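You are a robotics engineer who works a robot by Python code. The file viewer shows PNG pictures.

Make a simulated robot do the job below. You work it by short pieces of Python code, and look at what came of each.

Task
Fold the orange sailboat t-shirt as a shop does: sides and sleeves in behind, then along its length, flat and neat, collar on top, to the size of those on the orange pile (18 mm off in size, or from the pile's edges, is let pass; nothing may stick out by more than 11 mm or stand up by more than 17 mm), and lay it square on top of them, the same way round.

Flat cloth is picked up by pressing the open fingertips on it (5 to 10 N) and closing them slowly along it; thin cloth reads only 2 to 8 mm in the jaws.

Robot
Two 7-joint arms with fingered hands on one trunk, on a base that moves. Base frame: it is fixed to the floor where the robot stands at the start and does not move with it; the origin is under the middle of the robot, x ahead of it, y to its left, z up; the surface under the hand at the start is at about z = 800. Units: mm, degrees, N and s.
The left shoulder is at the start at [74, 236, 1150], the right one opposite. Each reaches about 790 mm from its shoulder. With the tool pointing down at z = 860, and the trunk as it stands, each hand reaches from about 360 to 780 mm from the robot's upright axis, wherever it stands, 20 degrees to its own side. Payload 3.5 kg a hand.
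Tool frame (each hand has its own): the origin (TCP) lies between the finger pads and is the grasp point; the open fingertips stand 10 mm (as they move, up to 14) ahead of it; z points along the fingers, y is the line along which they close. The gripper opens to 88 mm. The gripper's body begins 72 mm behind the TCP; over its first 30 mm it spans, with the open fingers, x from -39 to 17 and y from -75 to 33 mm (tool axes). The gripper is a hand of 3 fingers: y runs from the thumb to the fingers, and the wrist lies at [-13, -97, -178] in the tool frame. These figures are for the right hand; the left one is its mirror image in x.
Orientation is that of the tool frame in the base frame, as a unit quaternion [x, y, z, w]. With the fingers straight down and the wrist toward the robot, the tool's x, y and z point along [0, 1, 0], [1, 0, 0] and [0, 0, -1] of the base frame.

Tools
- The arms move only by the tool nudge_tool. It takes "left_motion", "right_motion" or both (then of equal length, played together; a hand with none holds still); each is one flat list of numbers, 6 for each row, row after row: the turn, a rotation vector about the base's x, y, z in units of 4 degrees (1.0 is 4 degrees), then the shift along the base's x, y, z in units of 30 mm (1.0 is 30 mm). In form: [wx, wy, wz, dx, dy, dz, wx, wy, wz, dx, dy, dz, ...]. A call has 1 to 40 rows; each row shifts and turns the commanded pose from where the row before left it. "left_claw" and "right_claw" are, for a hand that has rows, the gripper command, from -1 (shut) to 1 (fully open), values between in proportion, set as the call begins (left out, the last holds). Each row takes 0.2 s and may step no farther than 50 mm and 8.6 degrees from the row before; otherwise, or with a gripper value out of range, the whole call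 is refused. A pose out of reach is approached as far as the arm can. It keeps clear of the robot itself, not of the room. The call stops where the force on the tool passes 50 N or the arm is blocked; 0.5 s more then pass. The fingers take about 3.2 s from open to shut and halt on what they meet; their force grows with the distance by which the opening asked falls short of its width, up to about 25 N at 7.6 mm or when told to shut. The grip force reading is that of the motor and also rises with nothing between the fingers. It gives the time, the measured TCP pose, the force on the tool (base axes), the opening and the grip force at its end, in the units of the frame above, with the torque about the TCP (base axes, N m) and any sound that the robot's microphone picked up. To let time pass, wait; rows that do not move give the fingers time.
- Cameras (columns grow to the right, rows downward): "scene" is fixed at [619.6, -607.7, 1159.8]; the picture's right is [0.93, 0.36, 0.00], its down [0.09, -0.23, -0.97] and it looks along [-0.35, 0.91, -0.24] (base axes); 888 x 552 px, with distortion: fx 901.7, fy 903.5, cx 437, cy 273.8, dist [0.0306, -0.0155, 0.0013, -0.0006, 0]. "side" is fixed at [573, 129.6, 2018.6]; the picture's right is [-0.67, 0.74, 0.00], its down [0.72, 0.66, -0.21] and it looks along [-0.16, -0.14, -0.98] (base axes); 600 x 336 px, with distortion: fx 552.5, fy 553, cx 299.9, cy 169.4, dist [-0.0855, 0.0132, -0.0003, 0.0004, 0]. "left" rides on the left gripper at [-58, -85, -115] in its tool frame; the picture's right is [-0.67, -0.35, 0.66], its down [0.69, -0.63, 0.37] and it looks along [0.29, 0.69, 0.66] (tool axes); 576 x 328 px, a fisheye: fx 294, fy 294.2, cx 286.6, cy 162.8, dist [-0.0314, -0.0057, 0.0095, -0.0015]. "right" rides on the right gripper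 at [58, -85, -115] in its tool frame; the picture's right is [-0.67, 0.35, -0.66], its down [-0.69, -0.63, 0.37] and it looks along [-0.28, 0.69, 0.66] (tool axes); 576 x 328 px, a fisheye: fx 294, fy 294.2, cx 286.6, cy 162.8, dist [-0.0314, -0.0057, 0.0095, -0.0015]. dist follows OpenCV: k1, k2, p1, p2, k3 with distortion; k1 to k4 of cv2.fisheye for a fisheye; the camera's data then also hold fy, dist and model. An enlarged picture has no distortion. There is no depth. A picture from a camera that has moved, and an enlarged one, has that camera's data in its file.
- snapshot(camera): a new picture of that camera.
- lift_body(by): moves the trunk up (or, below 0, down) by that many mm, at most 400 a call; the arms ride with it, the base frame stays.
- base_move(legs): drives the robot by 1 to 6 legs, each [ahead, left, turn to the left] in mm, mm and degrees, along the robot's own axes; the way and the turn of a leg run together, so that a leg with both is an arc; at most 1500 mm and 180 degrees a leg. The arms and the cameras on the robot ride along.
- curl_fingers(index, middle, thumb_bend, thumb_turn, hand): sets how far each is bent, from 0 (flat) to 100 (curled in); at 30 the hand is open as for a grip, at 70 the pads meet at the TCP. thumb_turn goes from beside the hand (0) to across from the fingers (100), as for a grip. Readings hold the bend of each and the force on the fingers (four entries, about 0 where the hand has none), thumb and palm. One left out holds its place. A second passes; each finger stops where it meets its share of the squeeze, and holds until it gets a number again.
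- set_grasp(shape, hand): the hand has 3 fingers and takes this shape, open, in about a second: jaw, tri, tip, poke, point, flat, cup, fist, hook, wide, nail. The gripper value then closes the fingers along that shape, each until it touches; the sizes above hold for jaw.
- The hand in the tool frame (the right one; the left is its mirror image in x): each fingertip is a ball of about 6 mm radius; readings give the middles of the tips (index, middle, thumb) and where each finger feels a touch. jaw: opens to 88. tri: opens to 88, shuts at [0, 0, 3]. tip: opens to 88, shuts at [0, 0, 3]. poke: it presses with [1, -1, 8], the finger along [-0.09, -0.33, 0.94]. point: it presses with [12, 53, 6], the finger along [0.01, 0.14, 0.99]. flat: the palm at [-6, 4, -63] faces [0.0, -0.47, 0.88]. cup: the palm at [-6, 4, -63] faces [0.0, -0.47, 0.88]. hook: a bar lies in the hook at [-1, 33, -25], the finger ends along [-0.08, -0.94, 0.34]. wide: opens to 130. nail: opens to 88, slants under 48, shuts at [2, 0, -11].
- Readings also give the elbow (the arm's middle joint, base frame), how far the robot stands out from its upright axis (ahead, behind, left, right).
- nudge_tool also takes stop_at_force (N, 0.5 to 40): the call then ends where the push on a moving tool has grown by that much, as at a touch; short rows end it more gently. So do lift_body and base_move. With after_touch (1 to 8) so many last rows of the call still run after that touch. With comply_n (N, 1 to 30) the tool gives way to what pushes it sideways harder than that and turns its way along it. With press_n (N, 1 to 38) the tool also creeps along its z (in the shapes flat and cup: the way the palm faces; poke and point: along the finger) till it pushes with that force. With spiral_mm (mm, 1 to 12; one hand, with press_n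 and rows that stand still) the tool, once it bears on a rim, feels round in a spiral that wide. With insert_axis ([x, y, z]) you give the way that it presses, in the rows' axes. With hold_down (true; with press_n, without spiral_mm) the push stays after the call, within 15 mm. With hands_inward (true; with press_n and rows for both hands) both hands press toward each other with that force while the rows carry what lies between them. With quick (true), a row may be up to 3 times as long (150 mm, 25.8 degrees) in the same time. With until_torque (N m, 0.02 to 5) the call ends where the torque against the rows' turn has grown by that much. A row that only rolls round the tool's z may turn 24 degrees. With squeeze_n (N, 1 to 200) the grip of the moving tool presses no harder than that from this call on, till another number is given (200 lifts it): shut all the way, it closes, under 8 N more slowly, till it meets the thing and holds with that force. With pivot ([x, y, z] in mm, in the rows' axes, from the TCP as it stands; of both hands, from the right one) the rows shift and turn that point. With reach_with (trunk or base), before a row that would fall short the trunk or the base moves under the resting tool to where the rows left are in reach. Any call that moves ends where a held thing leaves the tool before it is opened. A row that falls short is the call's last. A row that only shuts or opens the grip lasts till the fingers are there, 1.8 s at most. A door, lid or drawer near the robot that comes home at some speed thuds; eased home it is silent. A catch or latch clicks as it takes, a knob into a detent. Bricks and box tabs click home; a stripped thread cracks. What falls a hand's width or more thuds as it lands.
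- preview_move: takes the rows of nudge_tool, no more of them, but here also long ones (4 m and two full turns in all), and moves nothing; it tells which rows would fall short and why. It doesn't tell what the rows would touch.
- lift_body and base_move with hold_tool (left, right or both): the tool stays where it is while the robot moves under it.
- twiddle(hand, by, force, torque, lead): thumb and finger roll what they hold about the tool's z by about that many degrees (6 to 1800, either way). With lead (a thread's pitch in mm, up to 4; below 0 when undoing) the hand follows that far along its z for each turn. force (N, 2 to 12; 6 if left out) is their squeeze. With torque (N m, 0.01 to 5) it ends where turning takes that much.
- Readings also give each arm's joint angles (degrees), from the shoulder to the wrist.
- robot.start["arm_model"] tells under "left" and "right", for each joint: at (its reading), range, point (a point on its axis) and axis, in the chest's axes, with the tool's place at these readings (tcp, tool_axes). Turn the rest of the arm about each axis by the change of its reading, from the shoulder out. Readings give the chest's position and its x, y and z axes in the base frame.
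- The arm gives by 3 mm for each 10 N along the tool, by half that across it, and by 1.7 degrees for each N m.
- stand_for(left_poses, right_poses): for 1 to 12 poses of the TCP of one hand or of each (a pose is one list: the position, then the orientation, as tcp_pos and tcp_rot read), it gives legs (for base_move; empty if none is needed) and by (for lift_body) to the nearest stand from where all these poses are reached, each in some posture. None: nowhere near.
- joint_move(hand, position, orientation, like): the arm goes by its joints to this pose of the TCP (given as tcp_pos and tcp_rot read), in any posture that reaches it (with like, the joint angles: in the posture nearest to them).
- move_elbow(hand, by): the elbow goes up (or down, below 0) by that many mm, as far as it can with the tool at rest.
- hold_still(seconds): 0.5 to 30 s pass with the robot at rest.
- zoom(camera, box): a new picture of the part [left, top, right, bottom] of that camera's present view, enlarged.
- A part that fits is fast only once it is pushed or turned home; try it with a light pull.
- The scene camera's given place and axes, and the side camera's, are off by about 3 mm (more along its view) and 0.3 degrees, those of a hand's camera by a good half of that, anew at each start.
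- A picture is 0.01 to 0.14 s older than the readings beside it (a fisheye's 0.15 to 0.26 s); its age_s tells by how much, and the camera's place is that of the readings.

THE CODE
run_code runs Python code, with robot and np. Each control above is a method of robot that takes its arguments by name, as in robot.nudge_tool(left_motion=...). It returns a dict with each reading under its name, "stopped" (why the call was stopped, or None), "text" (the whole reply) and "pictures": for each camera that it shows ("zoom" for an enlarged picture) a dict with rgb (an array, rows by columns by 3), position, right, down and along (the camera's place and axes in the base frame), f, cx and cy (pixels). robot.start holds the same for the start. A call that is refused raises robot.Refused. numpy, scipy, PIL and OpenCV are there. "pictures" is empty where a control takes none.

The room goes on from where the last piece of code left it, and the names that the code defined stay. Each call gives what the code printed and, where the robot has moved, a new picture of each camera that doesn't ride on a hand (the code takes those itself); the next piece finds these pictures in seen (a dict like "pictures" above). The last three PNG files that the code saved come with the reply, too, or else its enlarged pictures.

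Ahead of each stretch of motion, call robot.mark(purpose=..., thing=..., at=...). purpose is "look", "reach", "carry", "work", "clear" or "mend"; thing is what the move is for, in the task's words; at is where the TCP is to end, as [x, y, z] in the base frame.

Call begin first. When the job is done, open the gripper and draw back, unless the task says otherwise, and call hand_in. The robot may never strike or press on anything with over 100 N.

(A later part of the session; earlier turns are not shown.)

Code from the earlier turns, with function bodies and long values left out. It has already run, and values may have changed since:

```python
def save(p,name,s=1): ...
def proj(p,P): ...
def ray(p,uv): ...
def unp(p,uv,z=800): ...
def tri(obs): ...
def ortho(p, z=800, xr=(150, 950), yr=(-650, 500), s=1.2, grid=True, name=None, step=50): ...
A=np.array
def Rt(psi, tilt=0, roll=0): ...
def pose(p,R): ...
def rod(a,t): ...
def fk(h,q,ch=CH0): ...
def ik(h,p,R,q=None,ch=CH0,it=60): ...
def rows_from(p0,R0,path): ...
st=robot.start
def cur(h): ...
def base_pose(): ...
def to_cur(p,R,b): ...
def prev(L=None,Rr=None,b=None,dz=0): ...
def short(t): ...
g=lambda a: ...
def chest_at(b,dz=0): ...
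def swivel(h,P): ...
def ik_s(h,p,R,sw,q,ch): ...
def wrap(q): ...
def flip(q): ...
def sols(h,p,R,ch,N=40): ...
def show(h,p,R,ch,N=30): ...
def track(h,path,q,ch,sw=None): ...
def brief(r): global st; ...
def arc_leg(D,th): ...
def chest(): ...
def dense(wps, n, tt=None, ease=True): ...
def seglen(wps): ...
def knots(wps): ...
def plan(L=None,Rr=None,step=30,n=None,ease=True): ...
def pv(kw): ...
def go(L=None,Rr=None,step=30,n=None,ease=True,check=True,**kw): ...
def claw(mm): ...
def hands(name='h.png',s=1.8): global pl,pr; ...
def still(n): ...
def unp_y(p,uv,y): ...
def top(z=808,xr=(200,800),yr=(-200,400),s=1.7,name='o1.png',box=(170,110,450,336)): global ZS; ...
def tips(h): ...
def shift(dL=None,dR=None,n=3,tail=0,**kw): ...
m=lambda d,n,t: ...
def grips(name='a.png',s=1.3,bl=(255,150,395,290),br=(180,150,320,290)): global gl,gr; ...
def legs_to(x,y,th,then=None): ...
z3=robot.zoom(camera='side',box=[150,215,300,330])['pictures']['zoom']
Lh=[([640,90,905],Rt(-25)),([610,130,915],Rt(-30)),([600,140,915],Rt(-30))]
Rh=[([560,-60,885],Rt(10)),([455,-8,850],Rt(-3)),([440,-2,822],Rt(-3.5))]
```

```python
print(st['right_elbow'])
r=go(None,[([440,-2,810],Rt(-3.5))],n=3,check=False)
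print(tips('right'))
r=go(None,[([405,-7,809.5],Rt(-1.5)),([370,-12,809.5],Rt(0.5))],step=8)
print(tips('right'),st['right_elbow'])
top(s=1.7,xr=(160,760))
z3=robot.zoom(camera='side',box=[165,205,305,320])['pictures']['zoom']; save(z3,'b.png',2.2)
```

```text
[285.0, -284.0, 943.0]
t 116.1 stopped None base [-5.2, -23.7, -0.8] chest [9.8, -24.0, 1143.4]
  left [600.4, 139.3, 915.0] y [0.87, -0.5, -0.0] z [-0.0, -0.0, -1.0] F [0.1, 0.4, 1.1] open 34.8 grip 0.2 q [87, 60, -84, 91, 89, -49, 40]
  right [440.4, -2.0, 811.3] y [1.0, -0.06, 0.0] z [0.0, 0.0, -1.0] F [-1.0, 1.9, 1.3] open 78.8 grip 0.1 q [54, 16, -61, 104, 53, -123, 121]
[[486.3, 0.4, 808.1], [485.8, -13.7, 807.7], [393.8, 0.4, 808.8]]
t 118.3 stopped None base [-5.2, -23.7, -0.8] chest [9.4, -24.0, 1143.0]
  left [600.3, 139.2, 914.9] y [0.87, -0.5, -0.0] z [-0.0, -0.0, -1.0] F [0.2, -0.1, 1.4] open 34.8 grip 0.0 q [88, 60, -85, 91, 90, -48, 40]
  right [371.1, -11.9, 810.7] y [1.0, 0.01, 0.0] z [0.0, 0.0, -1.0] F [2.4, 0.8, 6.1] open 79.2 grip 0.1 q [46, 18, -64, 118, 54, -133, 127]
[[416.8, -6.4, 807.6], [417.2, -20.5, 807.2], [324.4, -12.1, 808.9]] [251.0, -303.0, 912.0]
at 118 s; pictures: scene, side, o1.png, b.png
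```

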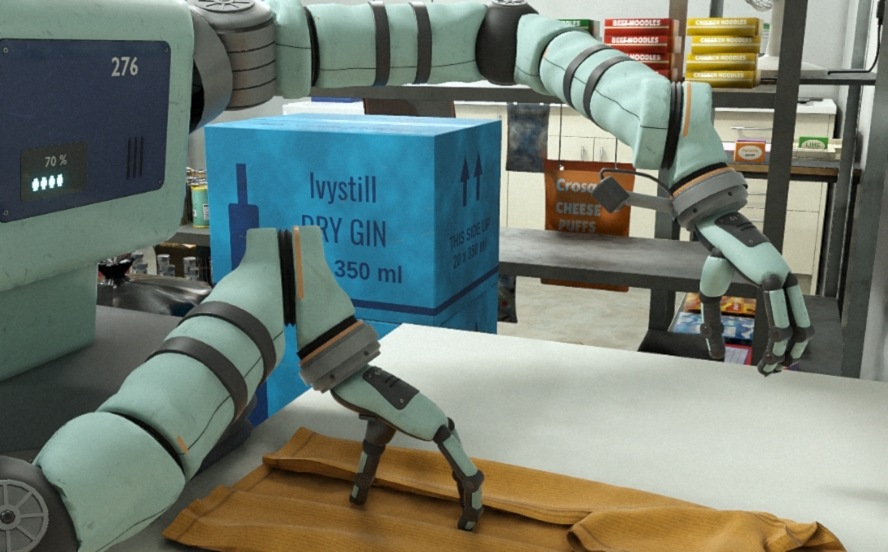

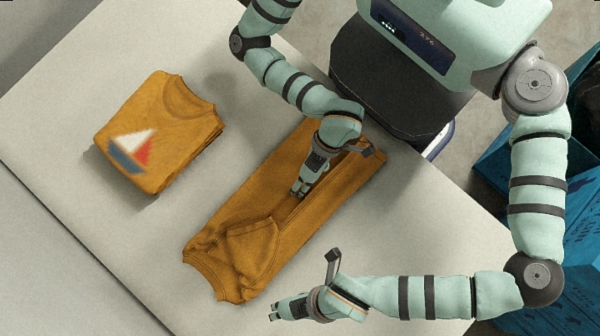

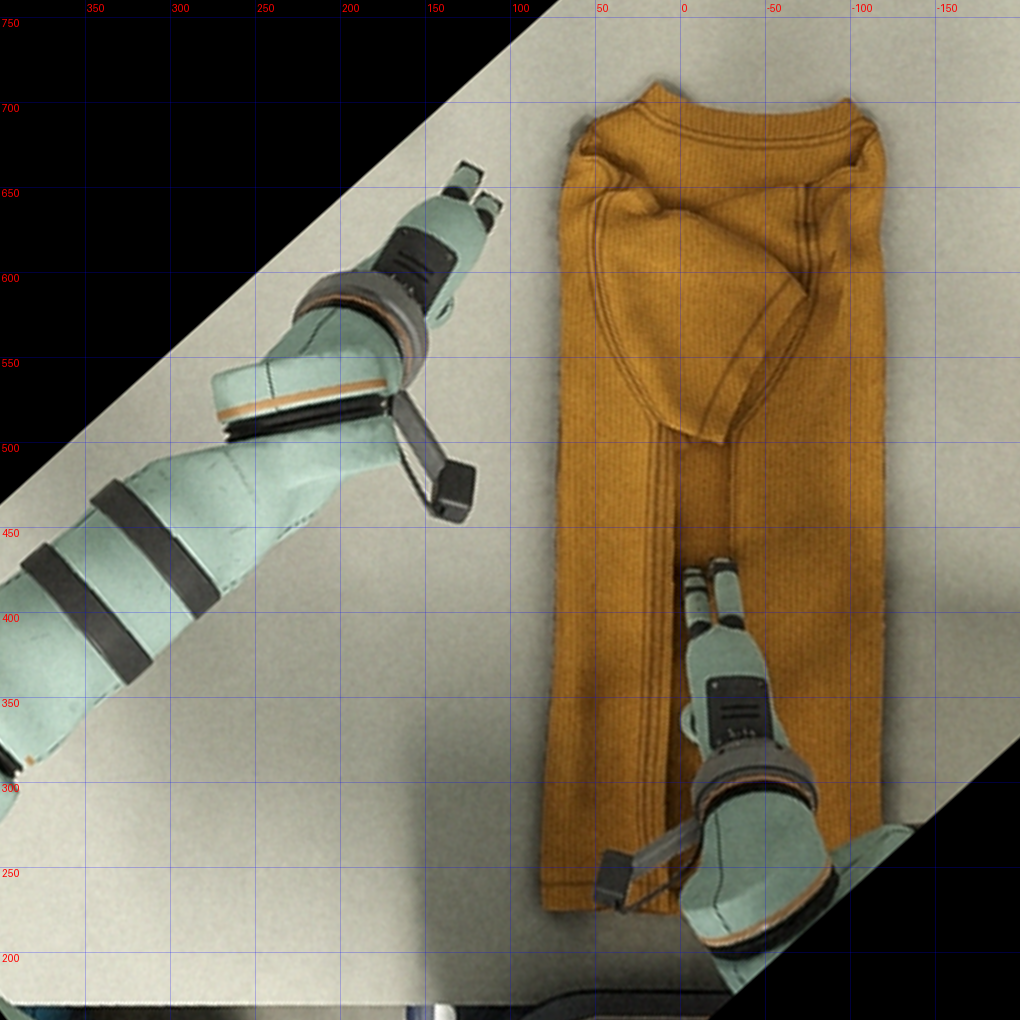

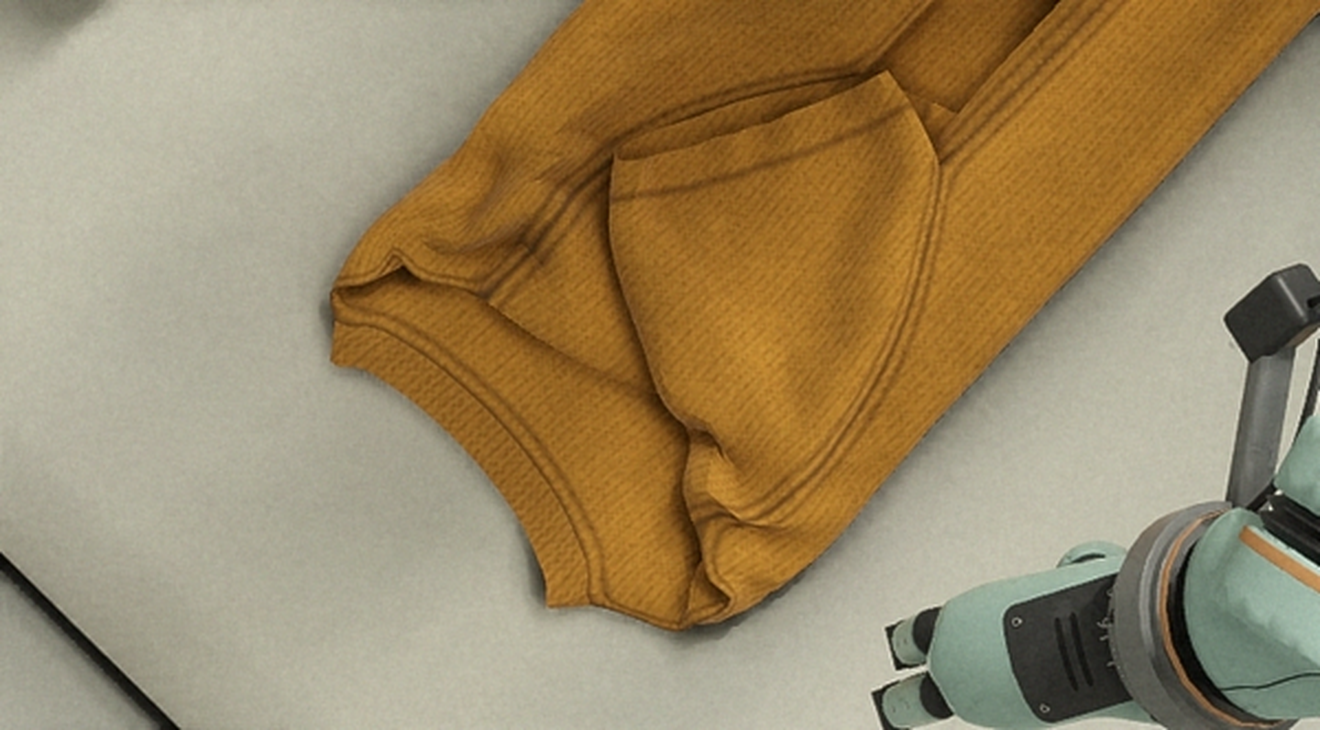

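```python
z6=robot.zoom(camera='scene',box=[690,480,870,552])['pictures']['zoom']; save(z6,'c.png',1.4)
z8=robot.zoom(camera='left',box=[330,0,510,180])['pictures']['zoom']; save(z8,'a.png',1.8)
ortho(z3,z=815,xr=(480,730),yr=(-150,100),s=3.6,step=20,name='o1.png')
```

```text
at 118 s; pictures: c.png, a.png, o1.png
```

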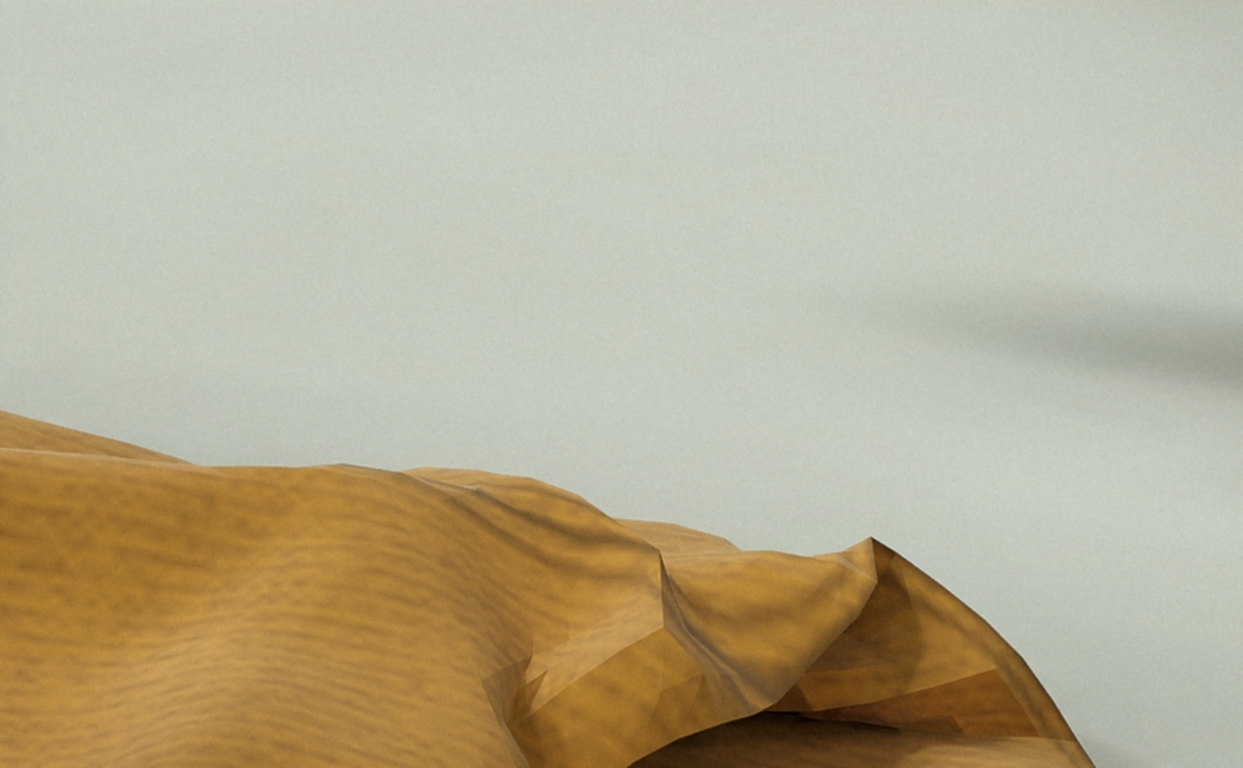

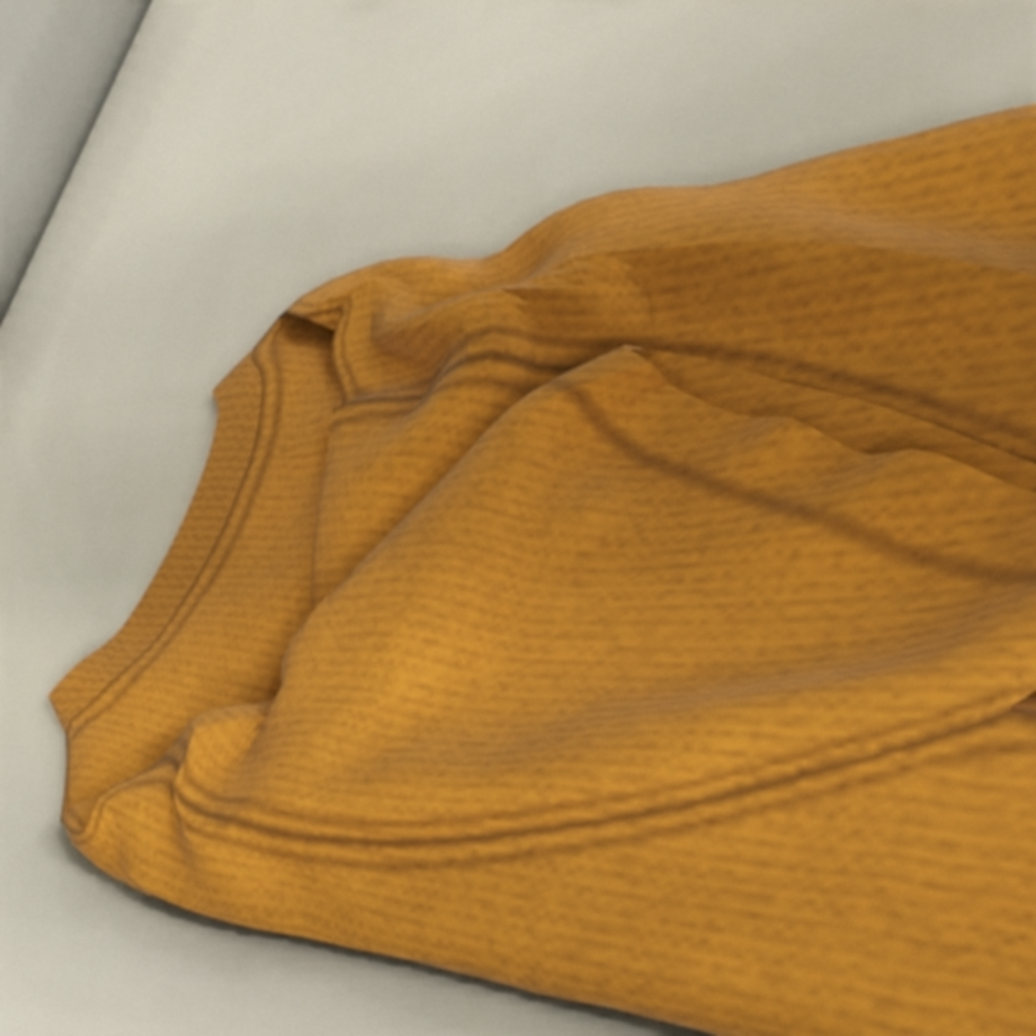

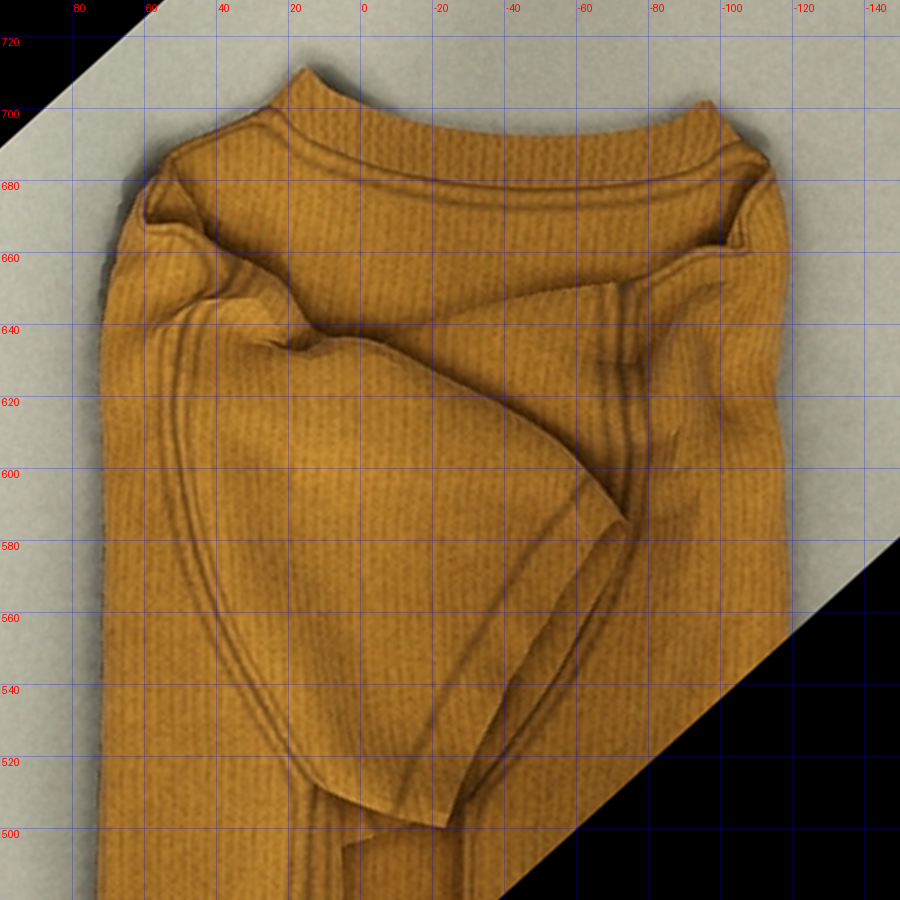

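```python
for uv,y in (([873,538],58),([662,558],40),([530,480],52),([350,465],45),([100,452],40),([300,560],5)):
    print(uv,unp_y(z6,[A(uv)/1.4],y)[0].round(0))
print('R flap peak',tri([(z8,A([345,305])/1.8),(z3,A([400,258])/2.2)]))
print('R corner',tri([(z8,A([287,313])/1.8),(z3,A([335,290])/2.2)]))
print('sleeve tip',tri([(z8,A([630,348])/1.8),(z3,A([615,155])/2.2)]))
print('L tip',tri([(z8,A([50,697])/1.8),(z3,A([548,606])/2.2)]))
print('R tip',tri([(z8,A([213,400])/1.8),(z3,A([332,362])/2.2)]))
print('R ridge',unp_y(z8,[A([620,190])/1.8,A([410,257])/1.8],-103).round(0))
```

```text
[873, 538] [663.  58. 822.]
[662, 558] [642.  40. 825.]
[530, 480] [628.  52. 825.]
[350, 465] [610.  45. 827.]
[100, 452] [585.  40. 826.]
[300, 560] [607.   5. 836.]
R flap peak (array([ 657.9, -105.9,  814.9]), [np.float64(3.7589003745863026), np.float64(3.7589003745864344)])
R corner (array([ 681.6, -116.5,  807.4]), [np.float64(3.7285831044001587), np.float64(3.7285831043999513)])
sleeve tip (array([582.8, -74.4, 815.1]), [np.float64(2.8797777364957056), np.float64(2.879777736495859)])
L tip (array([711.6,  12.4, 801. ]), [np.float64(2.050963167245755), np.float64(2.0509631672456186)])
R tip (array([ 702.9, -100.8,  796.1]), [np.float64(1.5907593924132133), np.float64(1.5907593924131975)])
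R ridge [[ 587. -103.  832.]
 [ 632. -103.  829.]]
at 118 s; pictures: none, as the robot has not moved
```

```python
SR=[([560,-20,880],Rt(-40,15)),([555,-92,835],Rt(-45,20)),([575,-98,819],Rt(-45,20)),([630,-100,817],Rt(-42,22)),([672,-103,816],Rt(-40,25)),([680,-100,845],Rt(-38,22))]
SL=[([620,0,870],Rt(-30,10)),([560,36,840],Rt(-20,0)),([575,42,820],Rt(-15)),([630,46,818],Rt(-15)),([672,46,817],Rt(-18)),([680,40,845],Rt(-22))]
print(short(prev(SR+SL,None)))
```

```text
every row is in reach
at 118 s; pictures: scene, side
```

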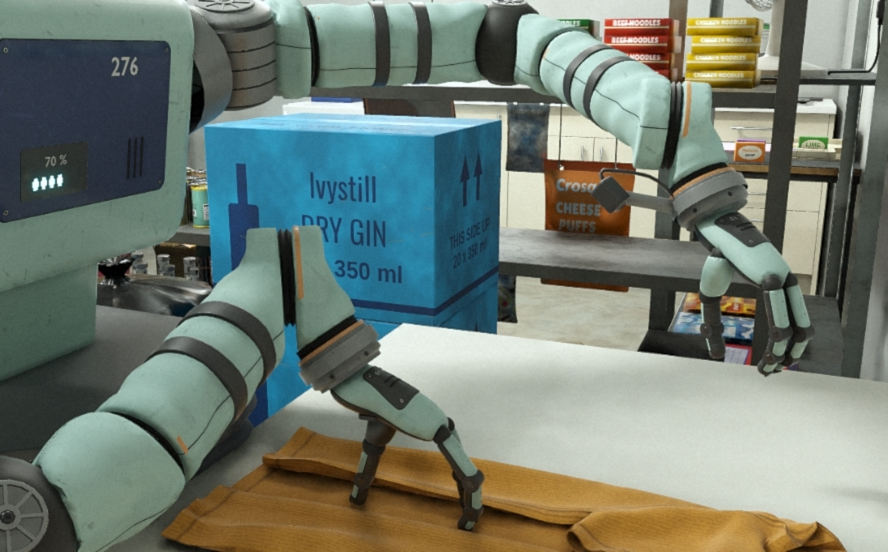

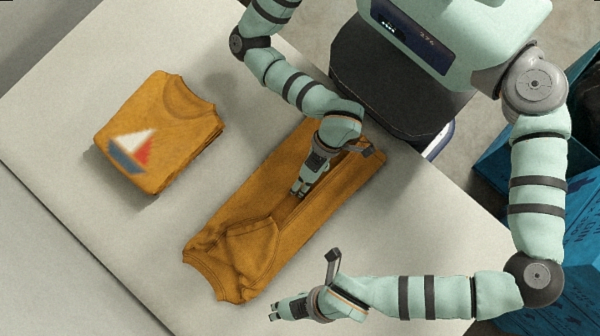

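```python
robot.mark(purpose='mend',thing='orange sailboat t-shirt: iron the crumpled shoulder corners',at=[675,-103,819])
r=go([([605,20,895],Rt(-38,12)),([592,-85,855],Rt(-48,18)),([592,-98,824],Rt(-48,18))],None,step=22,left_claw=claw(8))
r=go([([612,-99,820],Rt(-45,20)),([650,-101,819],Rt(-42,22)),([680,-103,818],Rt(-40,25)),([686,-100,845],Rt(-38,24))],None,step=8)
r=go([([630,-10,875],Rt(-28,10)),([575,36,850],Rt(-18,0)),([572,40,824],Rt(-15))],None,step=22,left_claw=claw(14))
r=go([([595,43,819],Rt(-15)),([635,46,818],Rt(-15)),([680,46,816],Rt(-18)),([688,38,845],Rt(-22))],None,step=8)
top(s=1.7,xr=(160,760))
z3=robot.zoom(camera='side',box=[165,205,305,320])['pictures']['zoom']; save(z3,'b.png',2.2); hands()
```

```text
t 122.1 stopped None base [-5.2, -23.7, -0.8] chest [9.2, -24.7, 1143.0]
  left [591.5, -97.4, 823.8] y [0.63, -0.71, 0.31] z [0.21, -0.23, -0.95] F [-1.5, 2.9, 2.2] open 8.8 grip 0.1 q [76, 27, -80, 73, 49, -27, 46]
  right [369.9, -12.4, 811.0] y [1.0, 0.01, 0.01] z [0.01, 0.0, -1.0] F [1.1, 1.8, 6.2] open 72.8 grip 0.1 q [46, 18, -64, 118, 54, -134, 127]
t 126.5 stopped None base [-5.2, -23.7, -0.8] chest [9.4, -24.9, 1143.0]
  left [686.6, -99.5, 845.1] y [0.72, -0.56, 0.42] z [0.32, -0.26, -0.91] F [0.4, 3.0, -0.1] open 7.2 grip 0.0 q [81, 16, -81, 46, 53, -15, 41]
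  right [370.2, -12.7, 811.0] y [1.0, 0.01, 0.01] z [0.01, 0.0, -1.0] F [1.6, 1.3, 5.7] open 79.2 grip 0.0 q [46, 18, -64, 118, 54, -134, 127]
t 129.7 stopped None base [-5.2, -23.7, -0.8] chest [8.8, -24.6, 1144.1]
  left [572.1, 39.3, 823.6] y [0.97, -0.26, -0.01] z [-0.01, 0.0, -1.0] F [-3.0, 1.7, 1.3] open 12.0 grip 0.1 q [77, 41, -81, 90, 61, -65, 84]
  right [370.2, -12.7, 811.0] y [1.0, 0.01, 0.01] z [0.01, 0.0, -1.0] F [1.2, 0.8, 6.7] open 80.0 grip 0.0 q [46, 18, -64, 118, 54, -133, 127]
t 134.6 stopped None base [-5.2, -23.7, -0.8] chest [9.6, -24.8, 1142.6]
  left [687.6, 38.1, 844.9] y [0.93, -0.37, -0.0] z [-0.0, 0.0, -1.0] F [-0.8, 2.6, 1.4] open 12.4 grip 0.1 q [84, 27, -76, 49, 84, -50, 38]
  right [370.1, -12.6, 810.9] y [1.0, 0.01, 0.0] z [0.0, 0.0, -1.0] F [0.9, 1.0, 6.1] open 72.8 grip 0.0 q [46, 18, -64, 118, 54, -134, 127]
at 137 s; pictures: scene, side, o1.png, b.png, h.png
```

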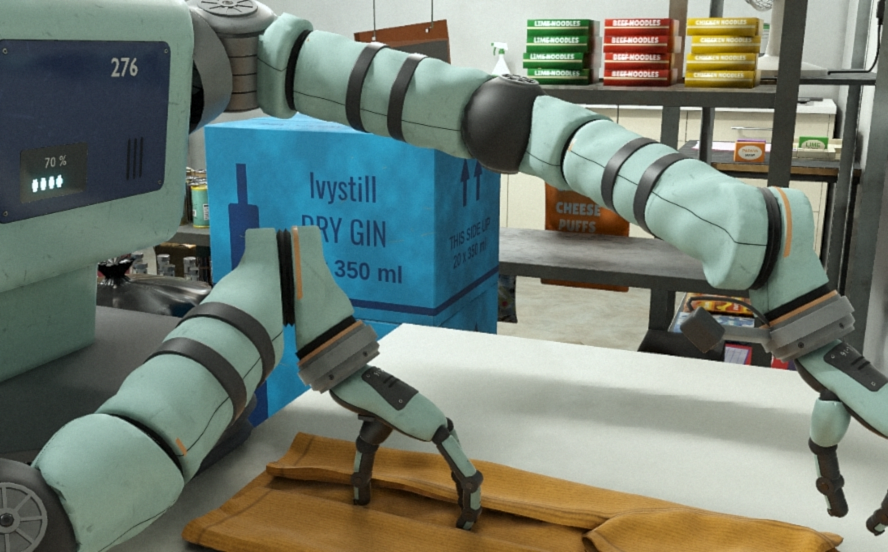

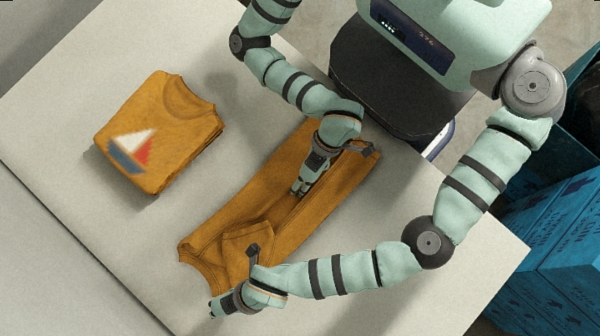

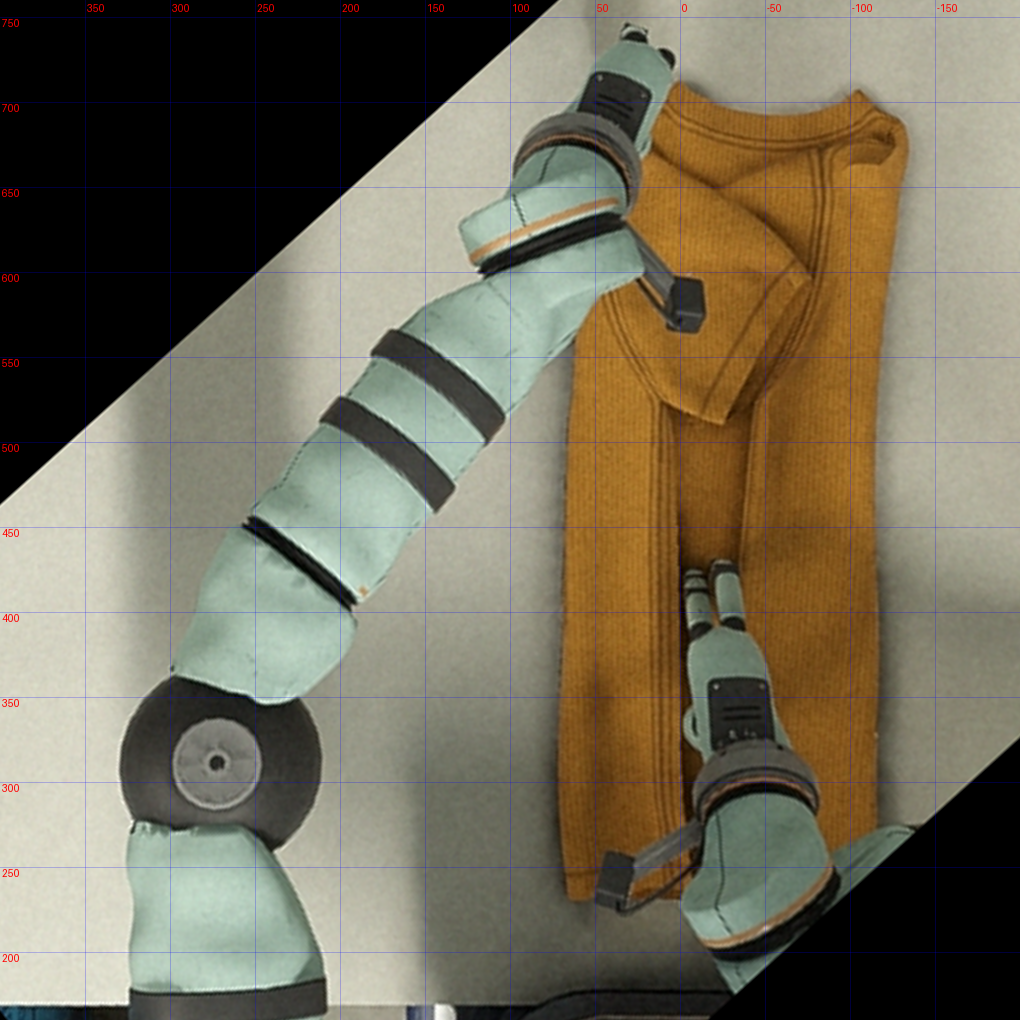

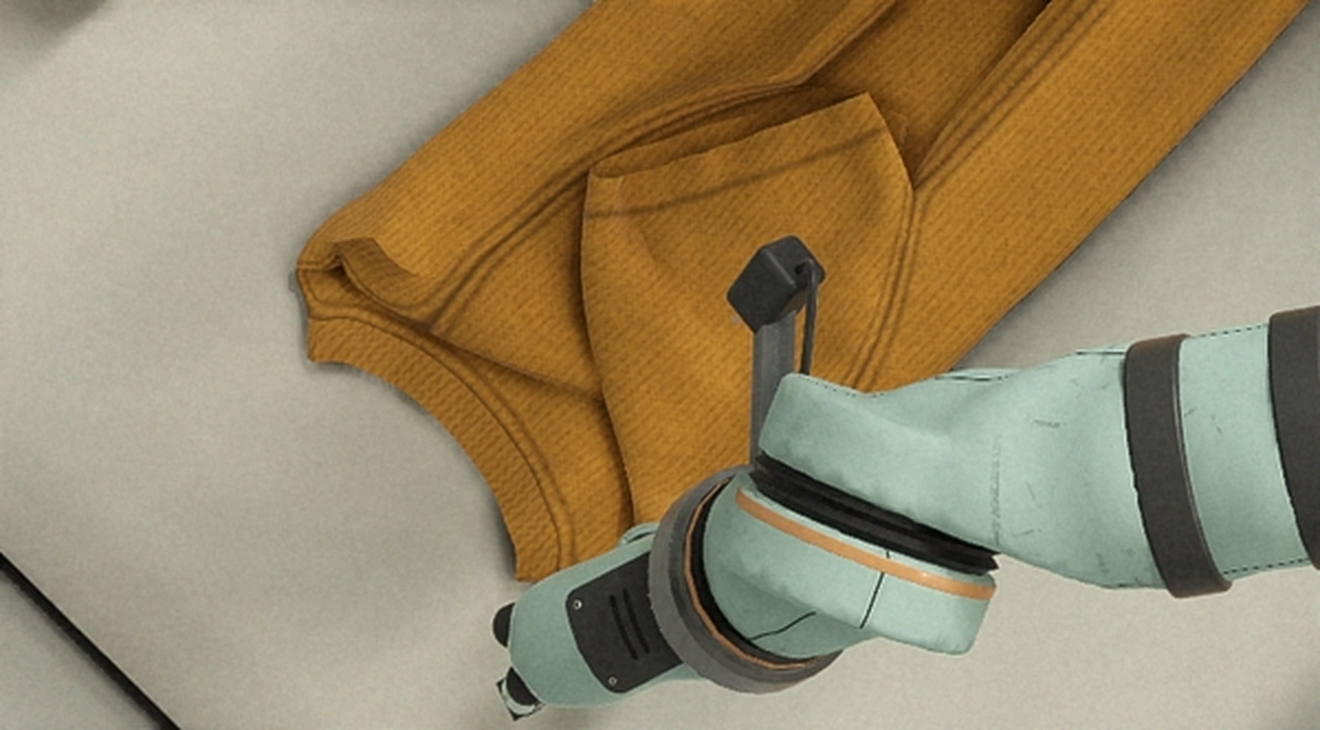

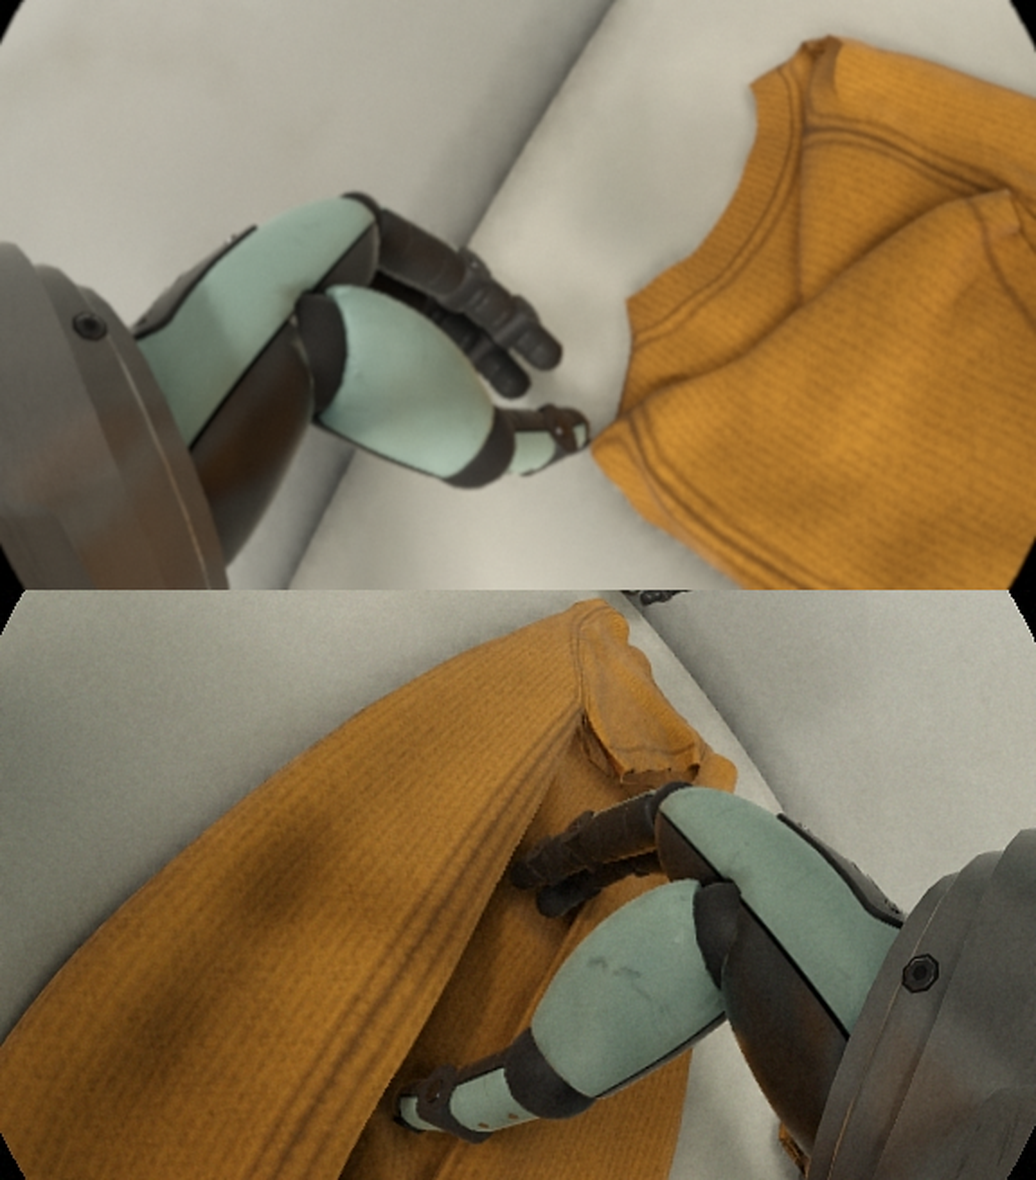

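```python
robot.mark(purpose='clear',thing='orange sailboat t-shirt',at=[520,-170,905])
r=go([([686,45,860],Rt(-22)),([660,90,890],Rt(-26)),([630,130,905],Rt(-30))],[([371,-13,845],Rt(1)),([430,-90,890],Rt(15)),([520,-180,910],Rt(30))],step=20)
print(st['right_elbow'])
top(s=1.7,xr=(160,760)); save(ZS,'a.png',2.2); hands()
```

```text
t 140.8 stopped None base [-5.2, -23.7, -0.8] chest [10.3, -25.1, 1142.9]
  left [630.2, 130.4, 905.4] y [0.87, -0.5, 0.01] z [0.01, -0.01, -1.0] F [-1.1, 2.6, 1.0] open 12.4 grip 0.1 q [80, 54, -72, 81, 89, -54, 34]
  right [520.1, -180.1, 907.7] y [0.86, 0.5, -0.0] z [-0.0, 0.0, -1.0] F [-0.3, 0.6, 0.2] open 77.6 grip 0.0 q [49, 47, -32, 110, 78, -90, 50]
[257.0, -444.0, 1001.0]
at 141 s; pictures: scene, side, o1.png, a.png, h.png
```

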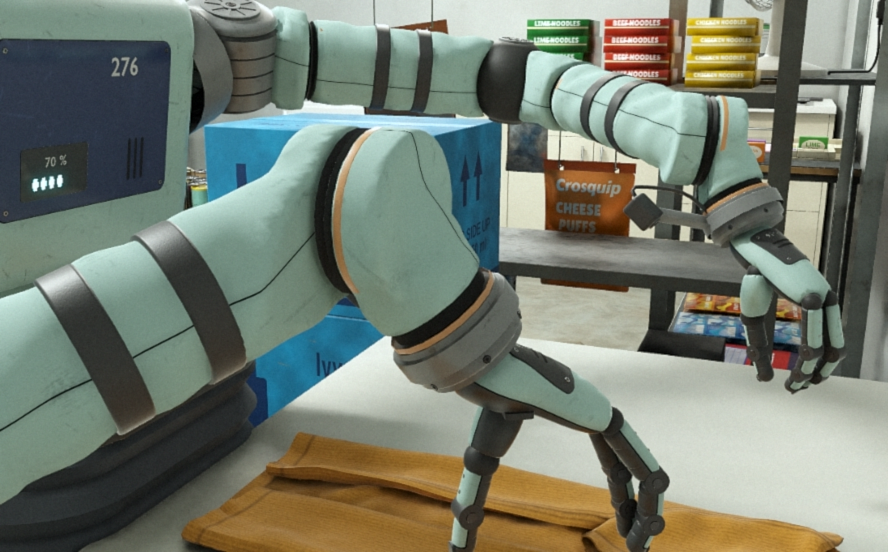

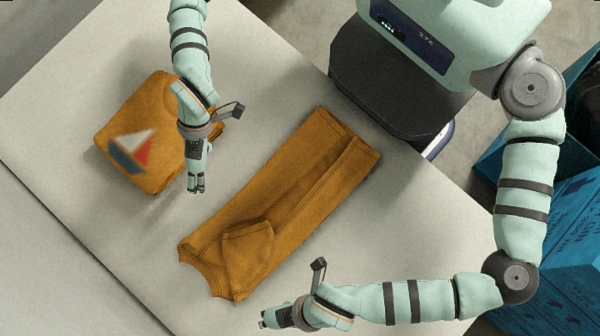

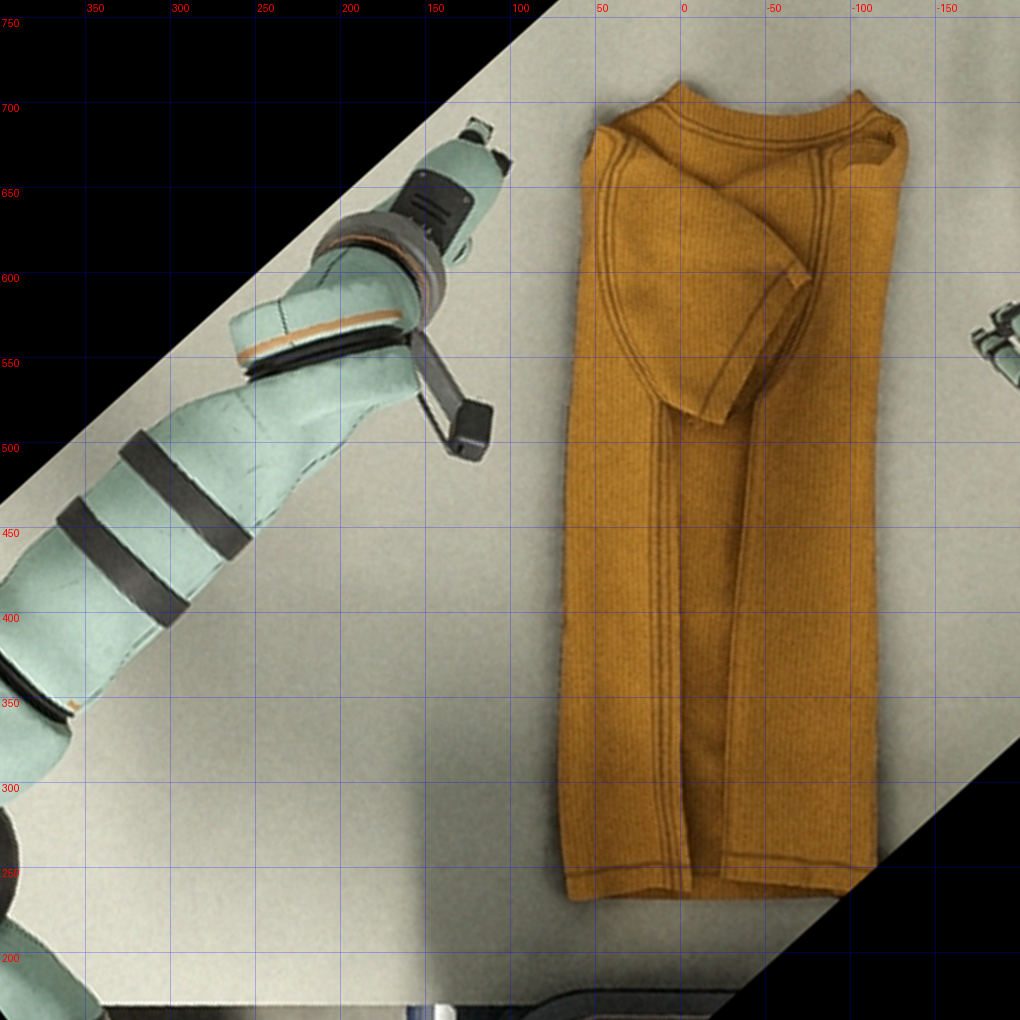

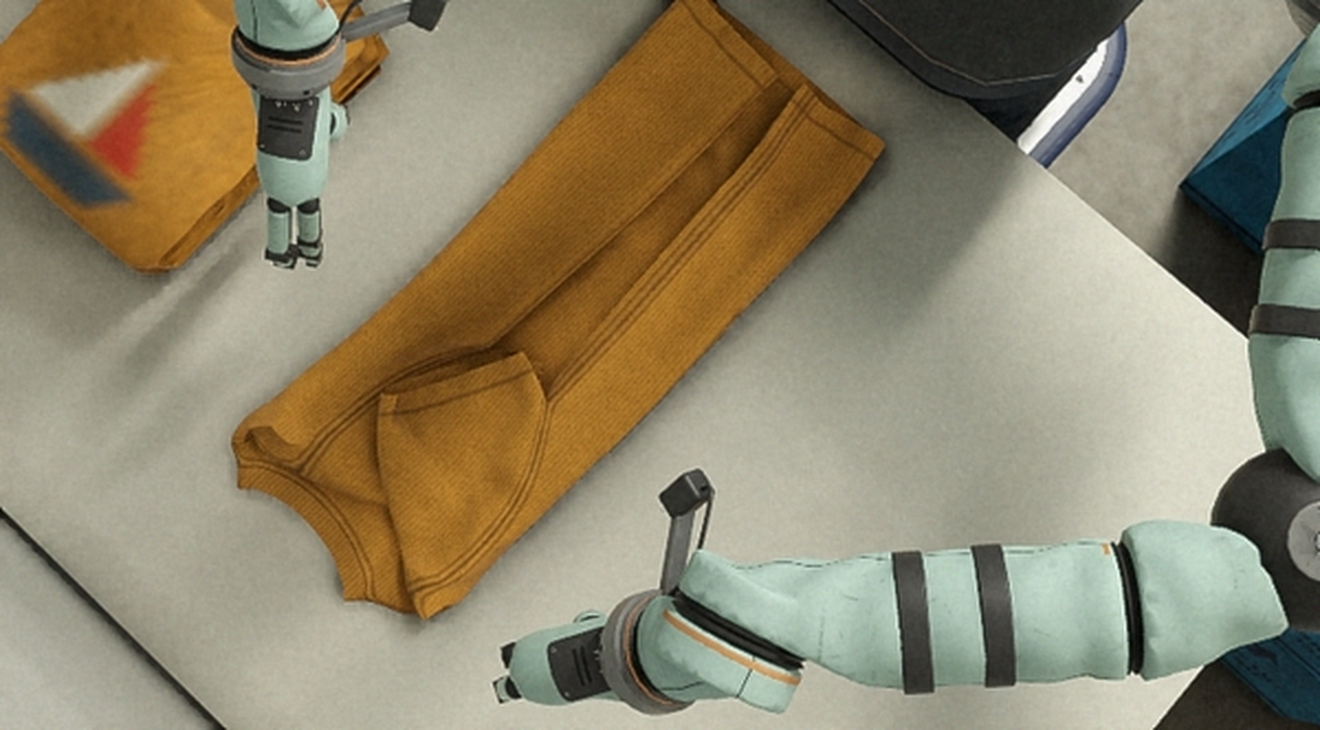

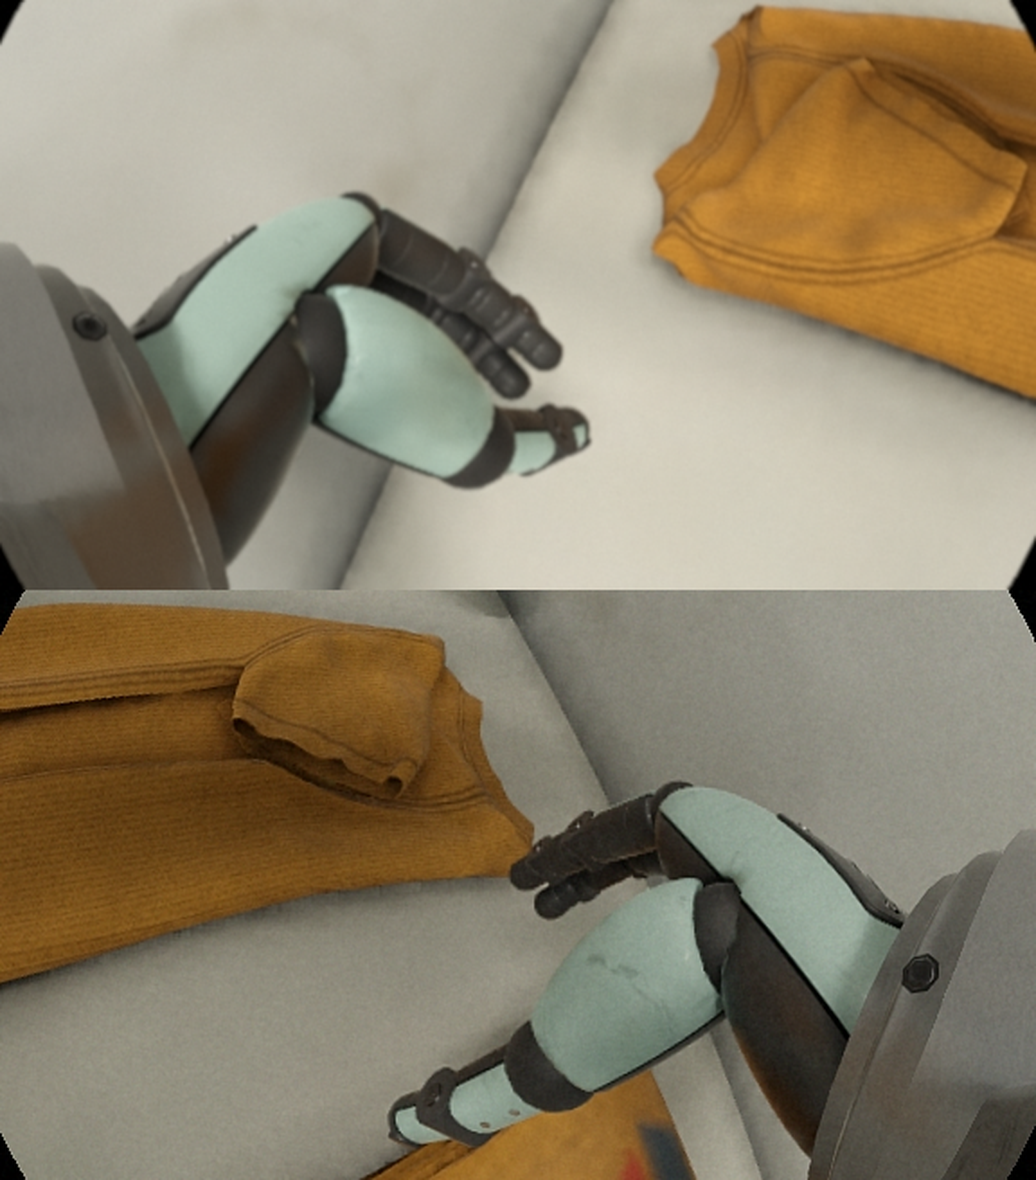

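```python
robot.mark(purpose='mend',thing='orange sailboat t-shirt: spread the strip to its width',at=[510,-107,813])
r=go([([540,70,870],Rt(-30)),([510,49,835],Rt(-30)),([510,48,822],Rt(-30))],[([515,-130,880],Rt(30)),([510,-98,835],Rt(30)),([510,-97,822],Rt(30))],step=12,left_claw=claw(10),right_claw=claw(10))
r=shift([0,0,-10.5],[0,0,-10.5],n=3)
print(tips('left'),tips('right'))
r=shift([0,8,0],[0,-11,0],n=5,tail=1)
top(s=1.7,xr=(160,760)); hands()
```

```text
t 144.4 stopped None base [-5.2, -23.7, -0.8] chest [9.9, -24.8, 1143.4]
  left [509.3, 47.4, 821.9] y [0.87, -0.5, -0.0] z [-0.0, -0.0, -1.0] F [0.3, 1.0, 1.8] open 9.6 grip 0.1 q [71, 49, -78, 105, 59, -61, 73]
  right [509.5, -96.9, 822.0] y [0.86, 0.5, -0.0] z [-0.0, 0.0, -1.0] F [-0.3, 0.7, 2.4] open 9.6 grip 0.1 q [46, 33, -43, 103, 58, -84, 53]
t 145.3 stopped None base [-5.2, -23.7, -0.8] chest [8.7, -25.0, 1143.6]
  left [509.6, 46.8, 813.9] y [0.87, -0.5, -0.0] z [-0.0, -0.0, -1.0] F [-0.1, 2.6, 5.3] open 9.6 grip 0.0 q [70, 48, -78, 104, 57, -60, 72]
  right [509.1, -96.9, 813.6] y [0.86, 0.5, 0.0] z [0.0, 0.0, -1.0] F [-0.6, 1.0, 4.3] open 9.6 grip 0.1 q [46, 33, -43, 102, 57, -82, 52]
[[515.7, 37.4, 809.9], [522.5, 49.8, 811.1], [499.1, 52.6, 812.2]] [[516.3, -87.4, 810.5], [522.9, -99.9, 810.3], [499.7, -102.2, 811.4]]
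t 147.1 stopped None base [-5.2, -23.8, -0.8] chest [8.5, -25.2, 1143.4]
  left [509.5, 54.5, 813.6] y [0.87, -0.5, -0.01] z [-0.0, 0.0, -1.0] F [-1.0, -0.7, 4.8] open 10.8 grip 0.0 q [70, 50, -78, 104, 58, -60, 71]
  right [509.3, -108.0, 813.1] y [0.86, 0.5, 0.0] z [0.0, 0.0, -1.0] F [-1.3, 2.7, 2.6] open 12.4 grip 8.7 q [45, 35, -42, 103, 58, -82, 51]
at 147 s; pictures: scene, side, o1.png, h.png
```

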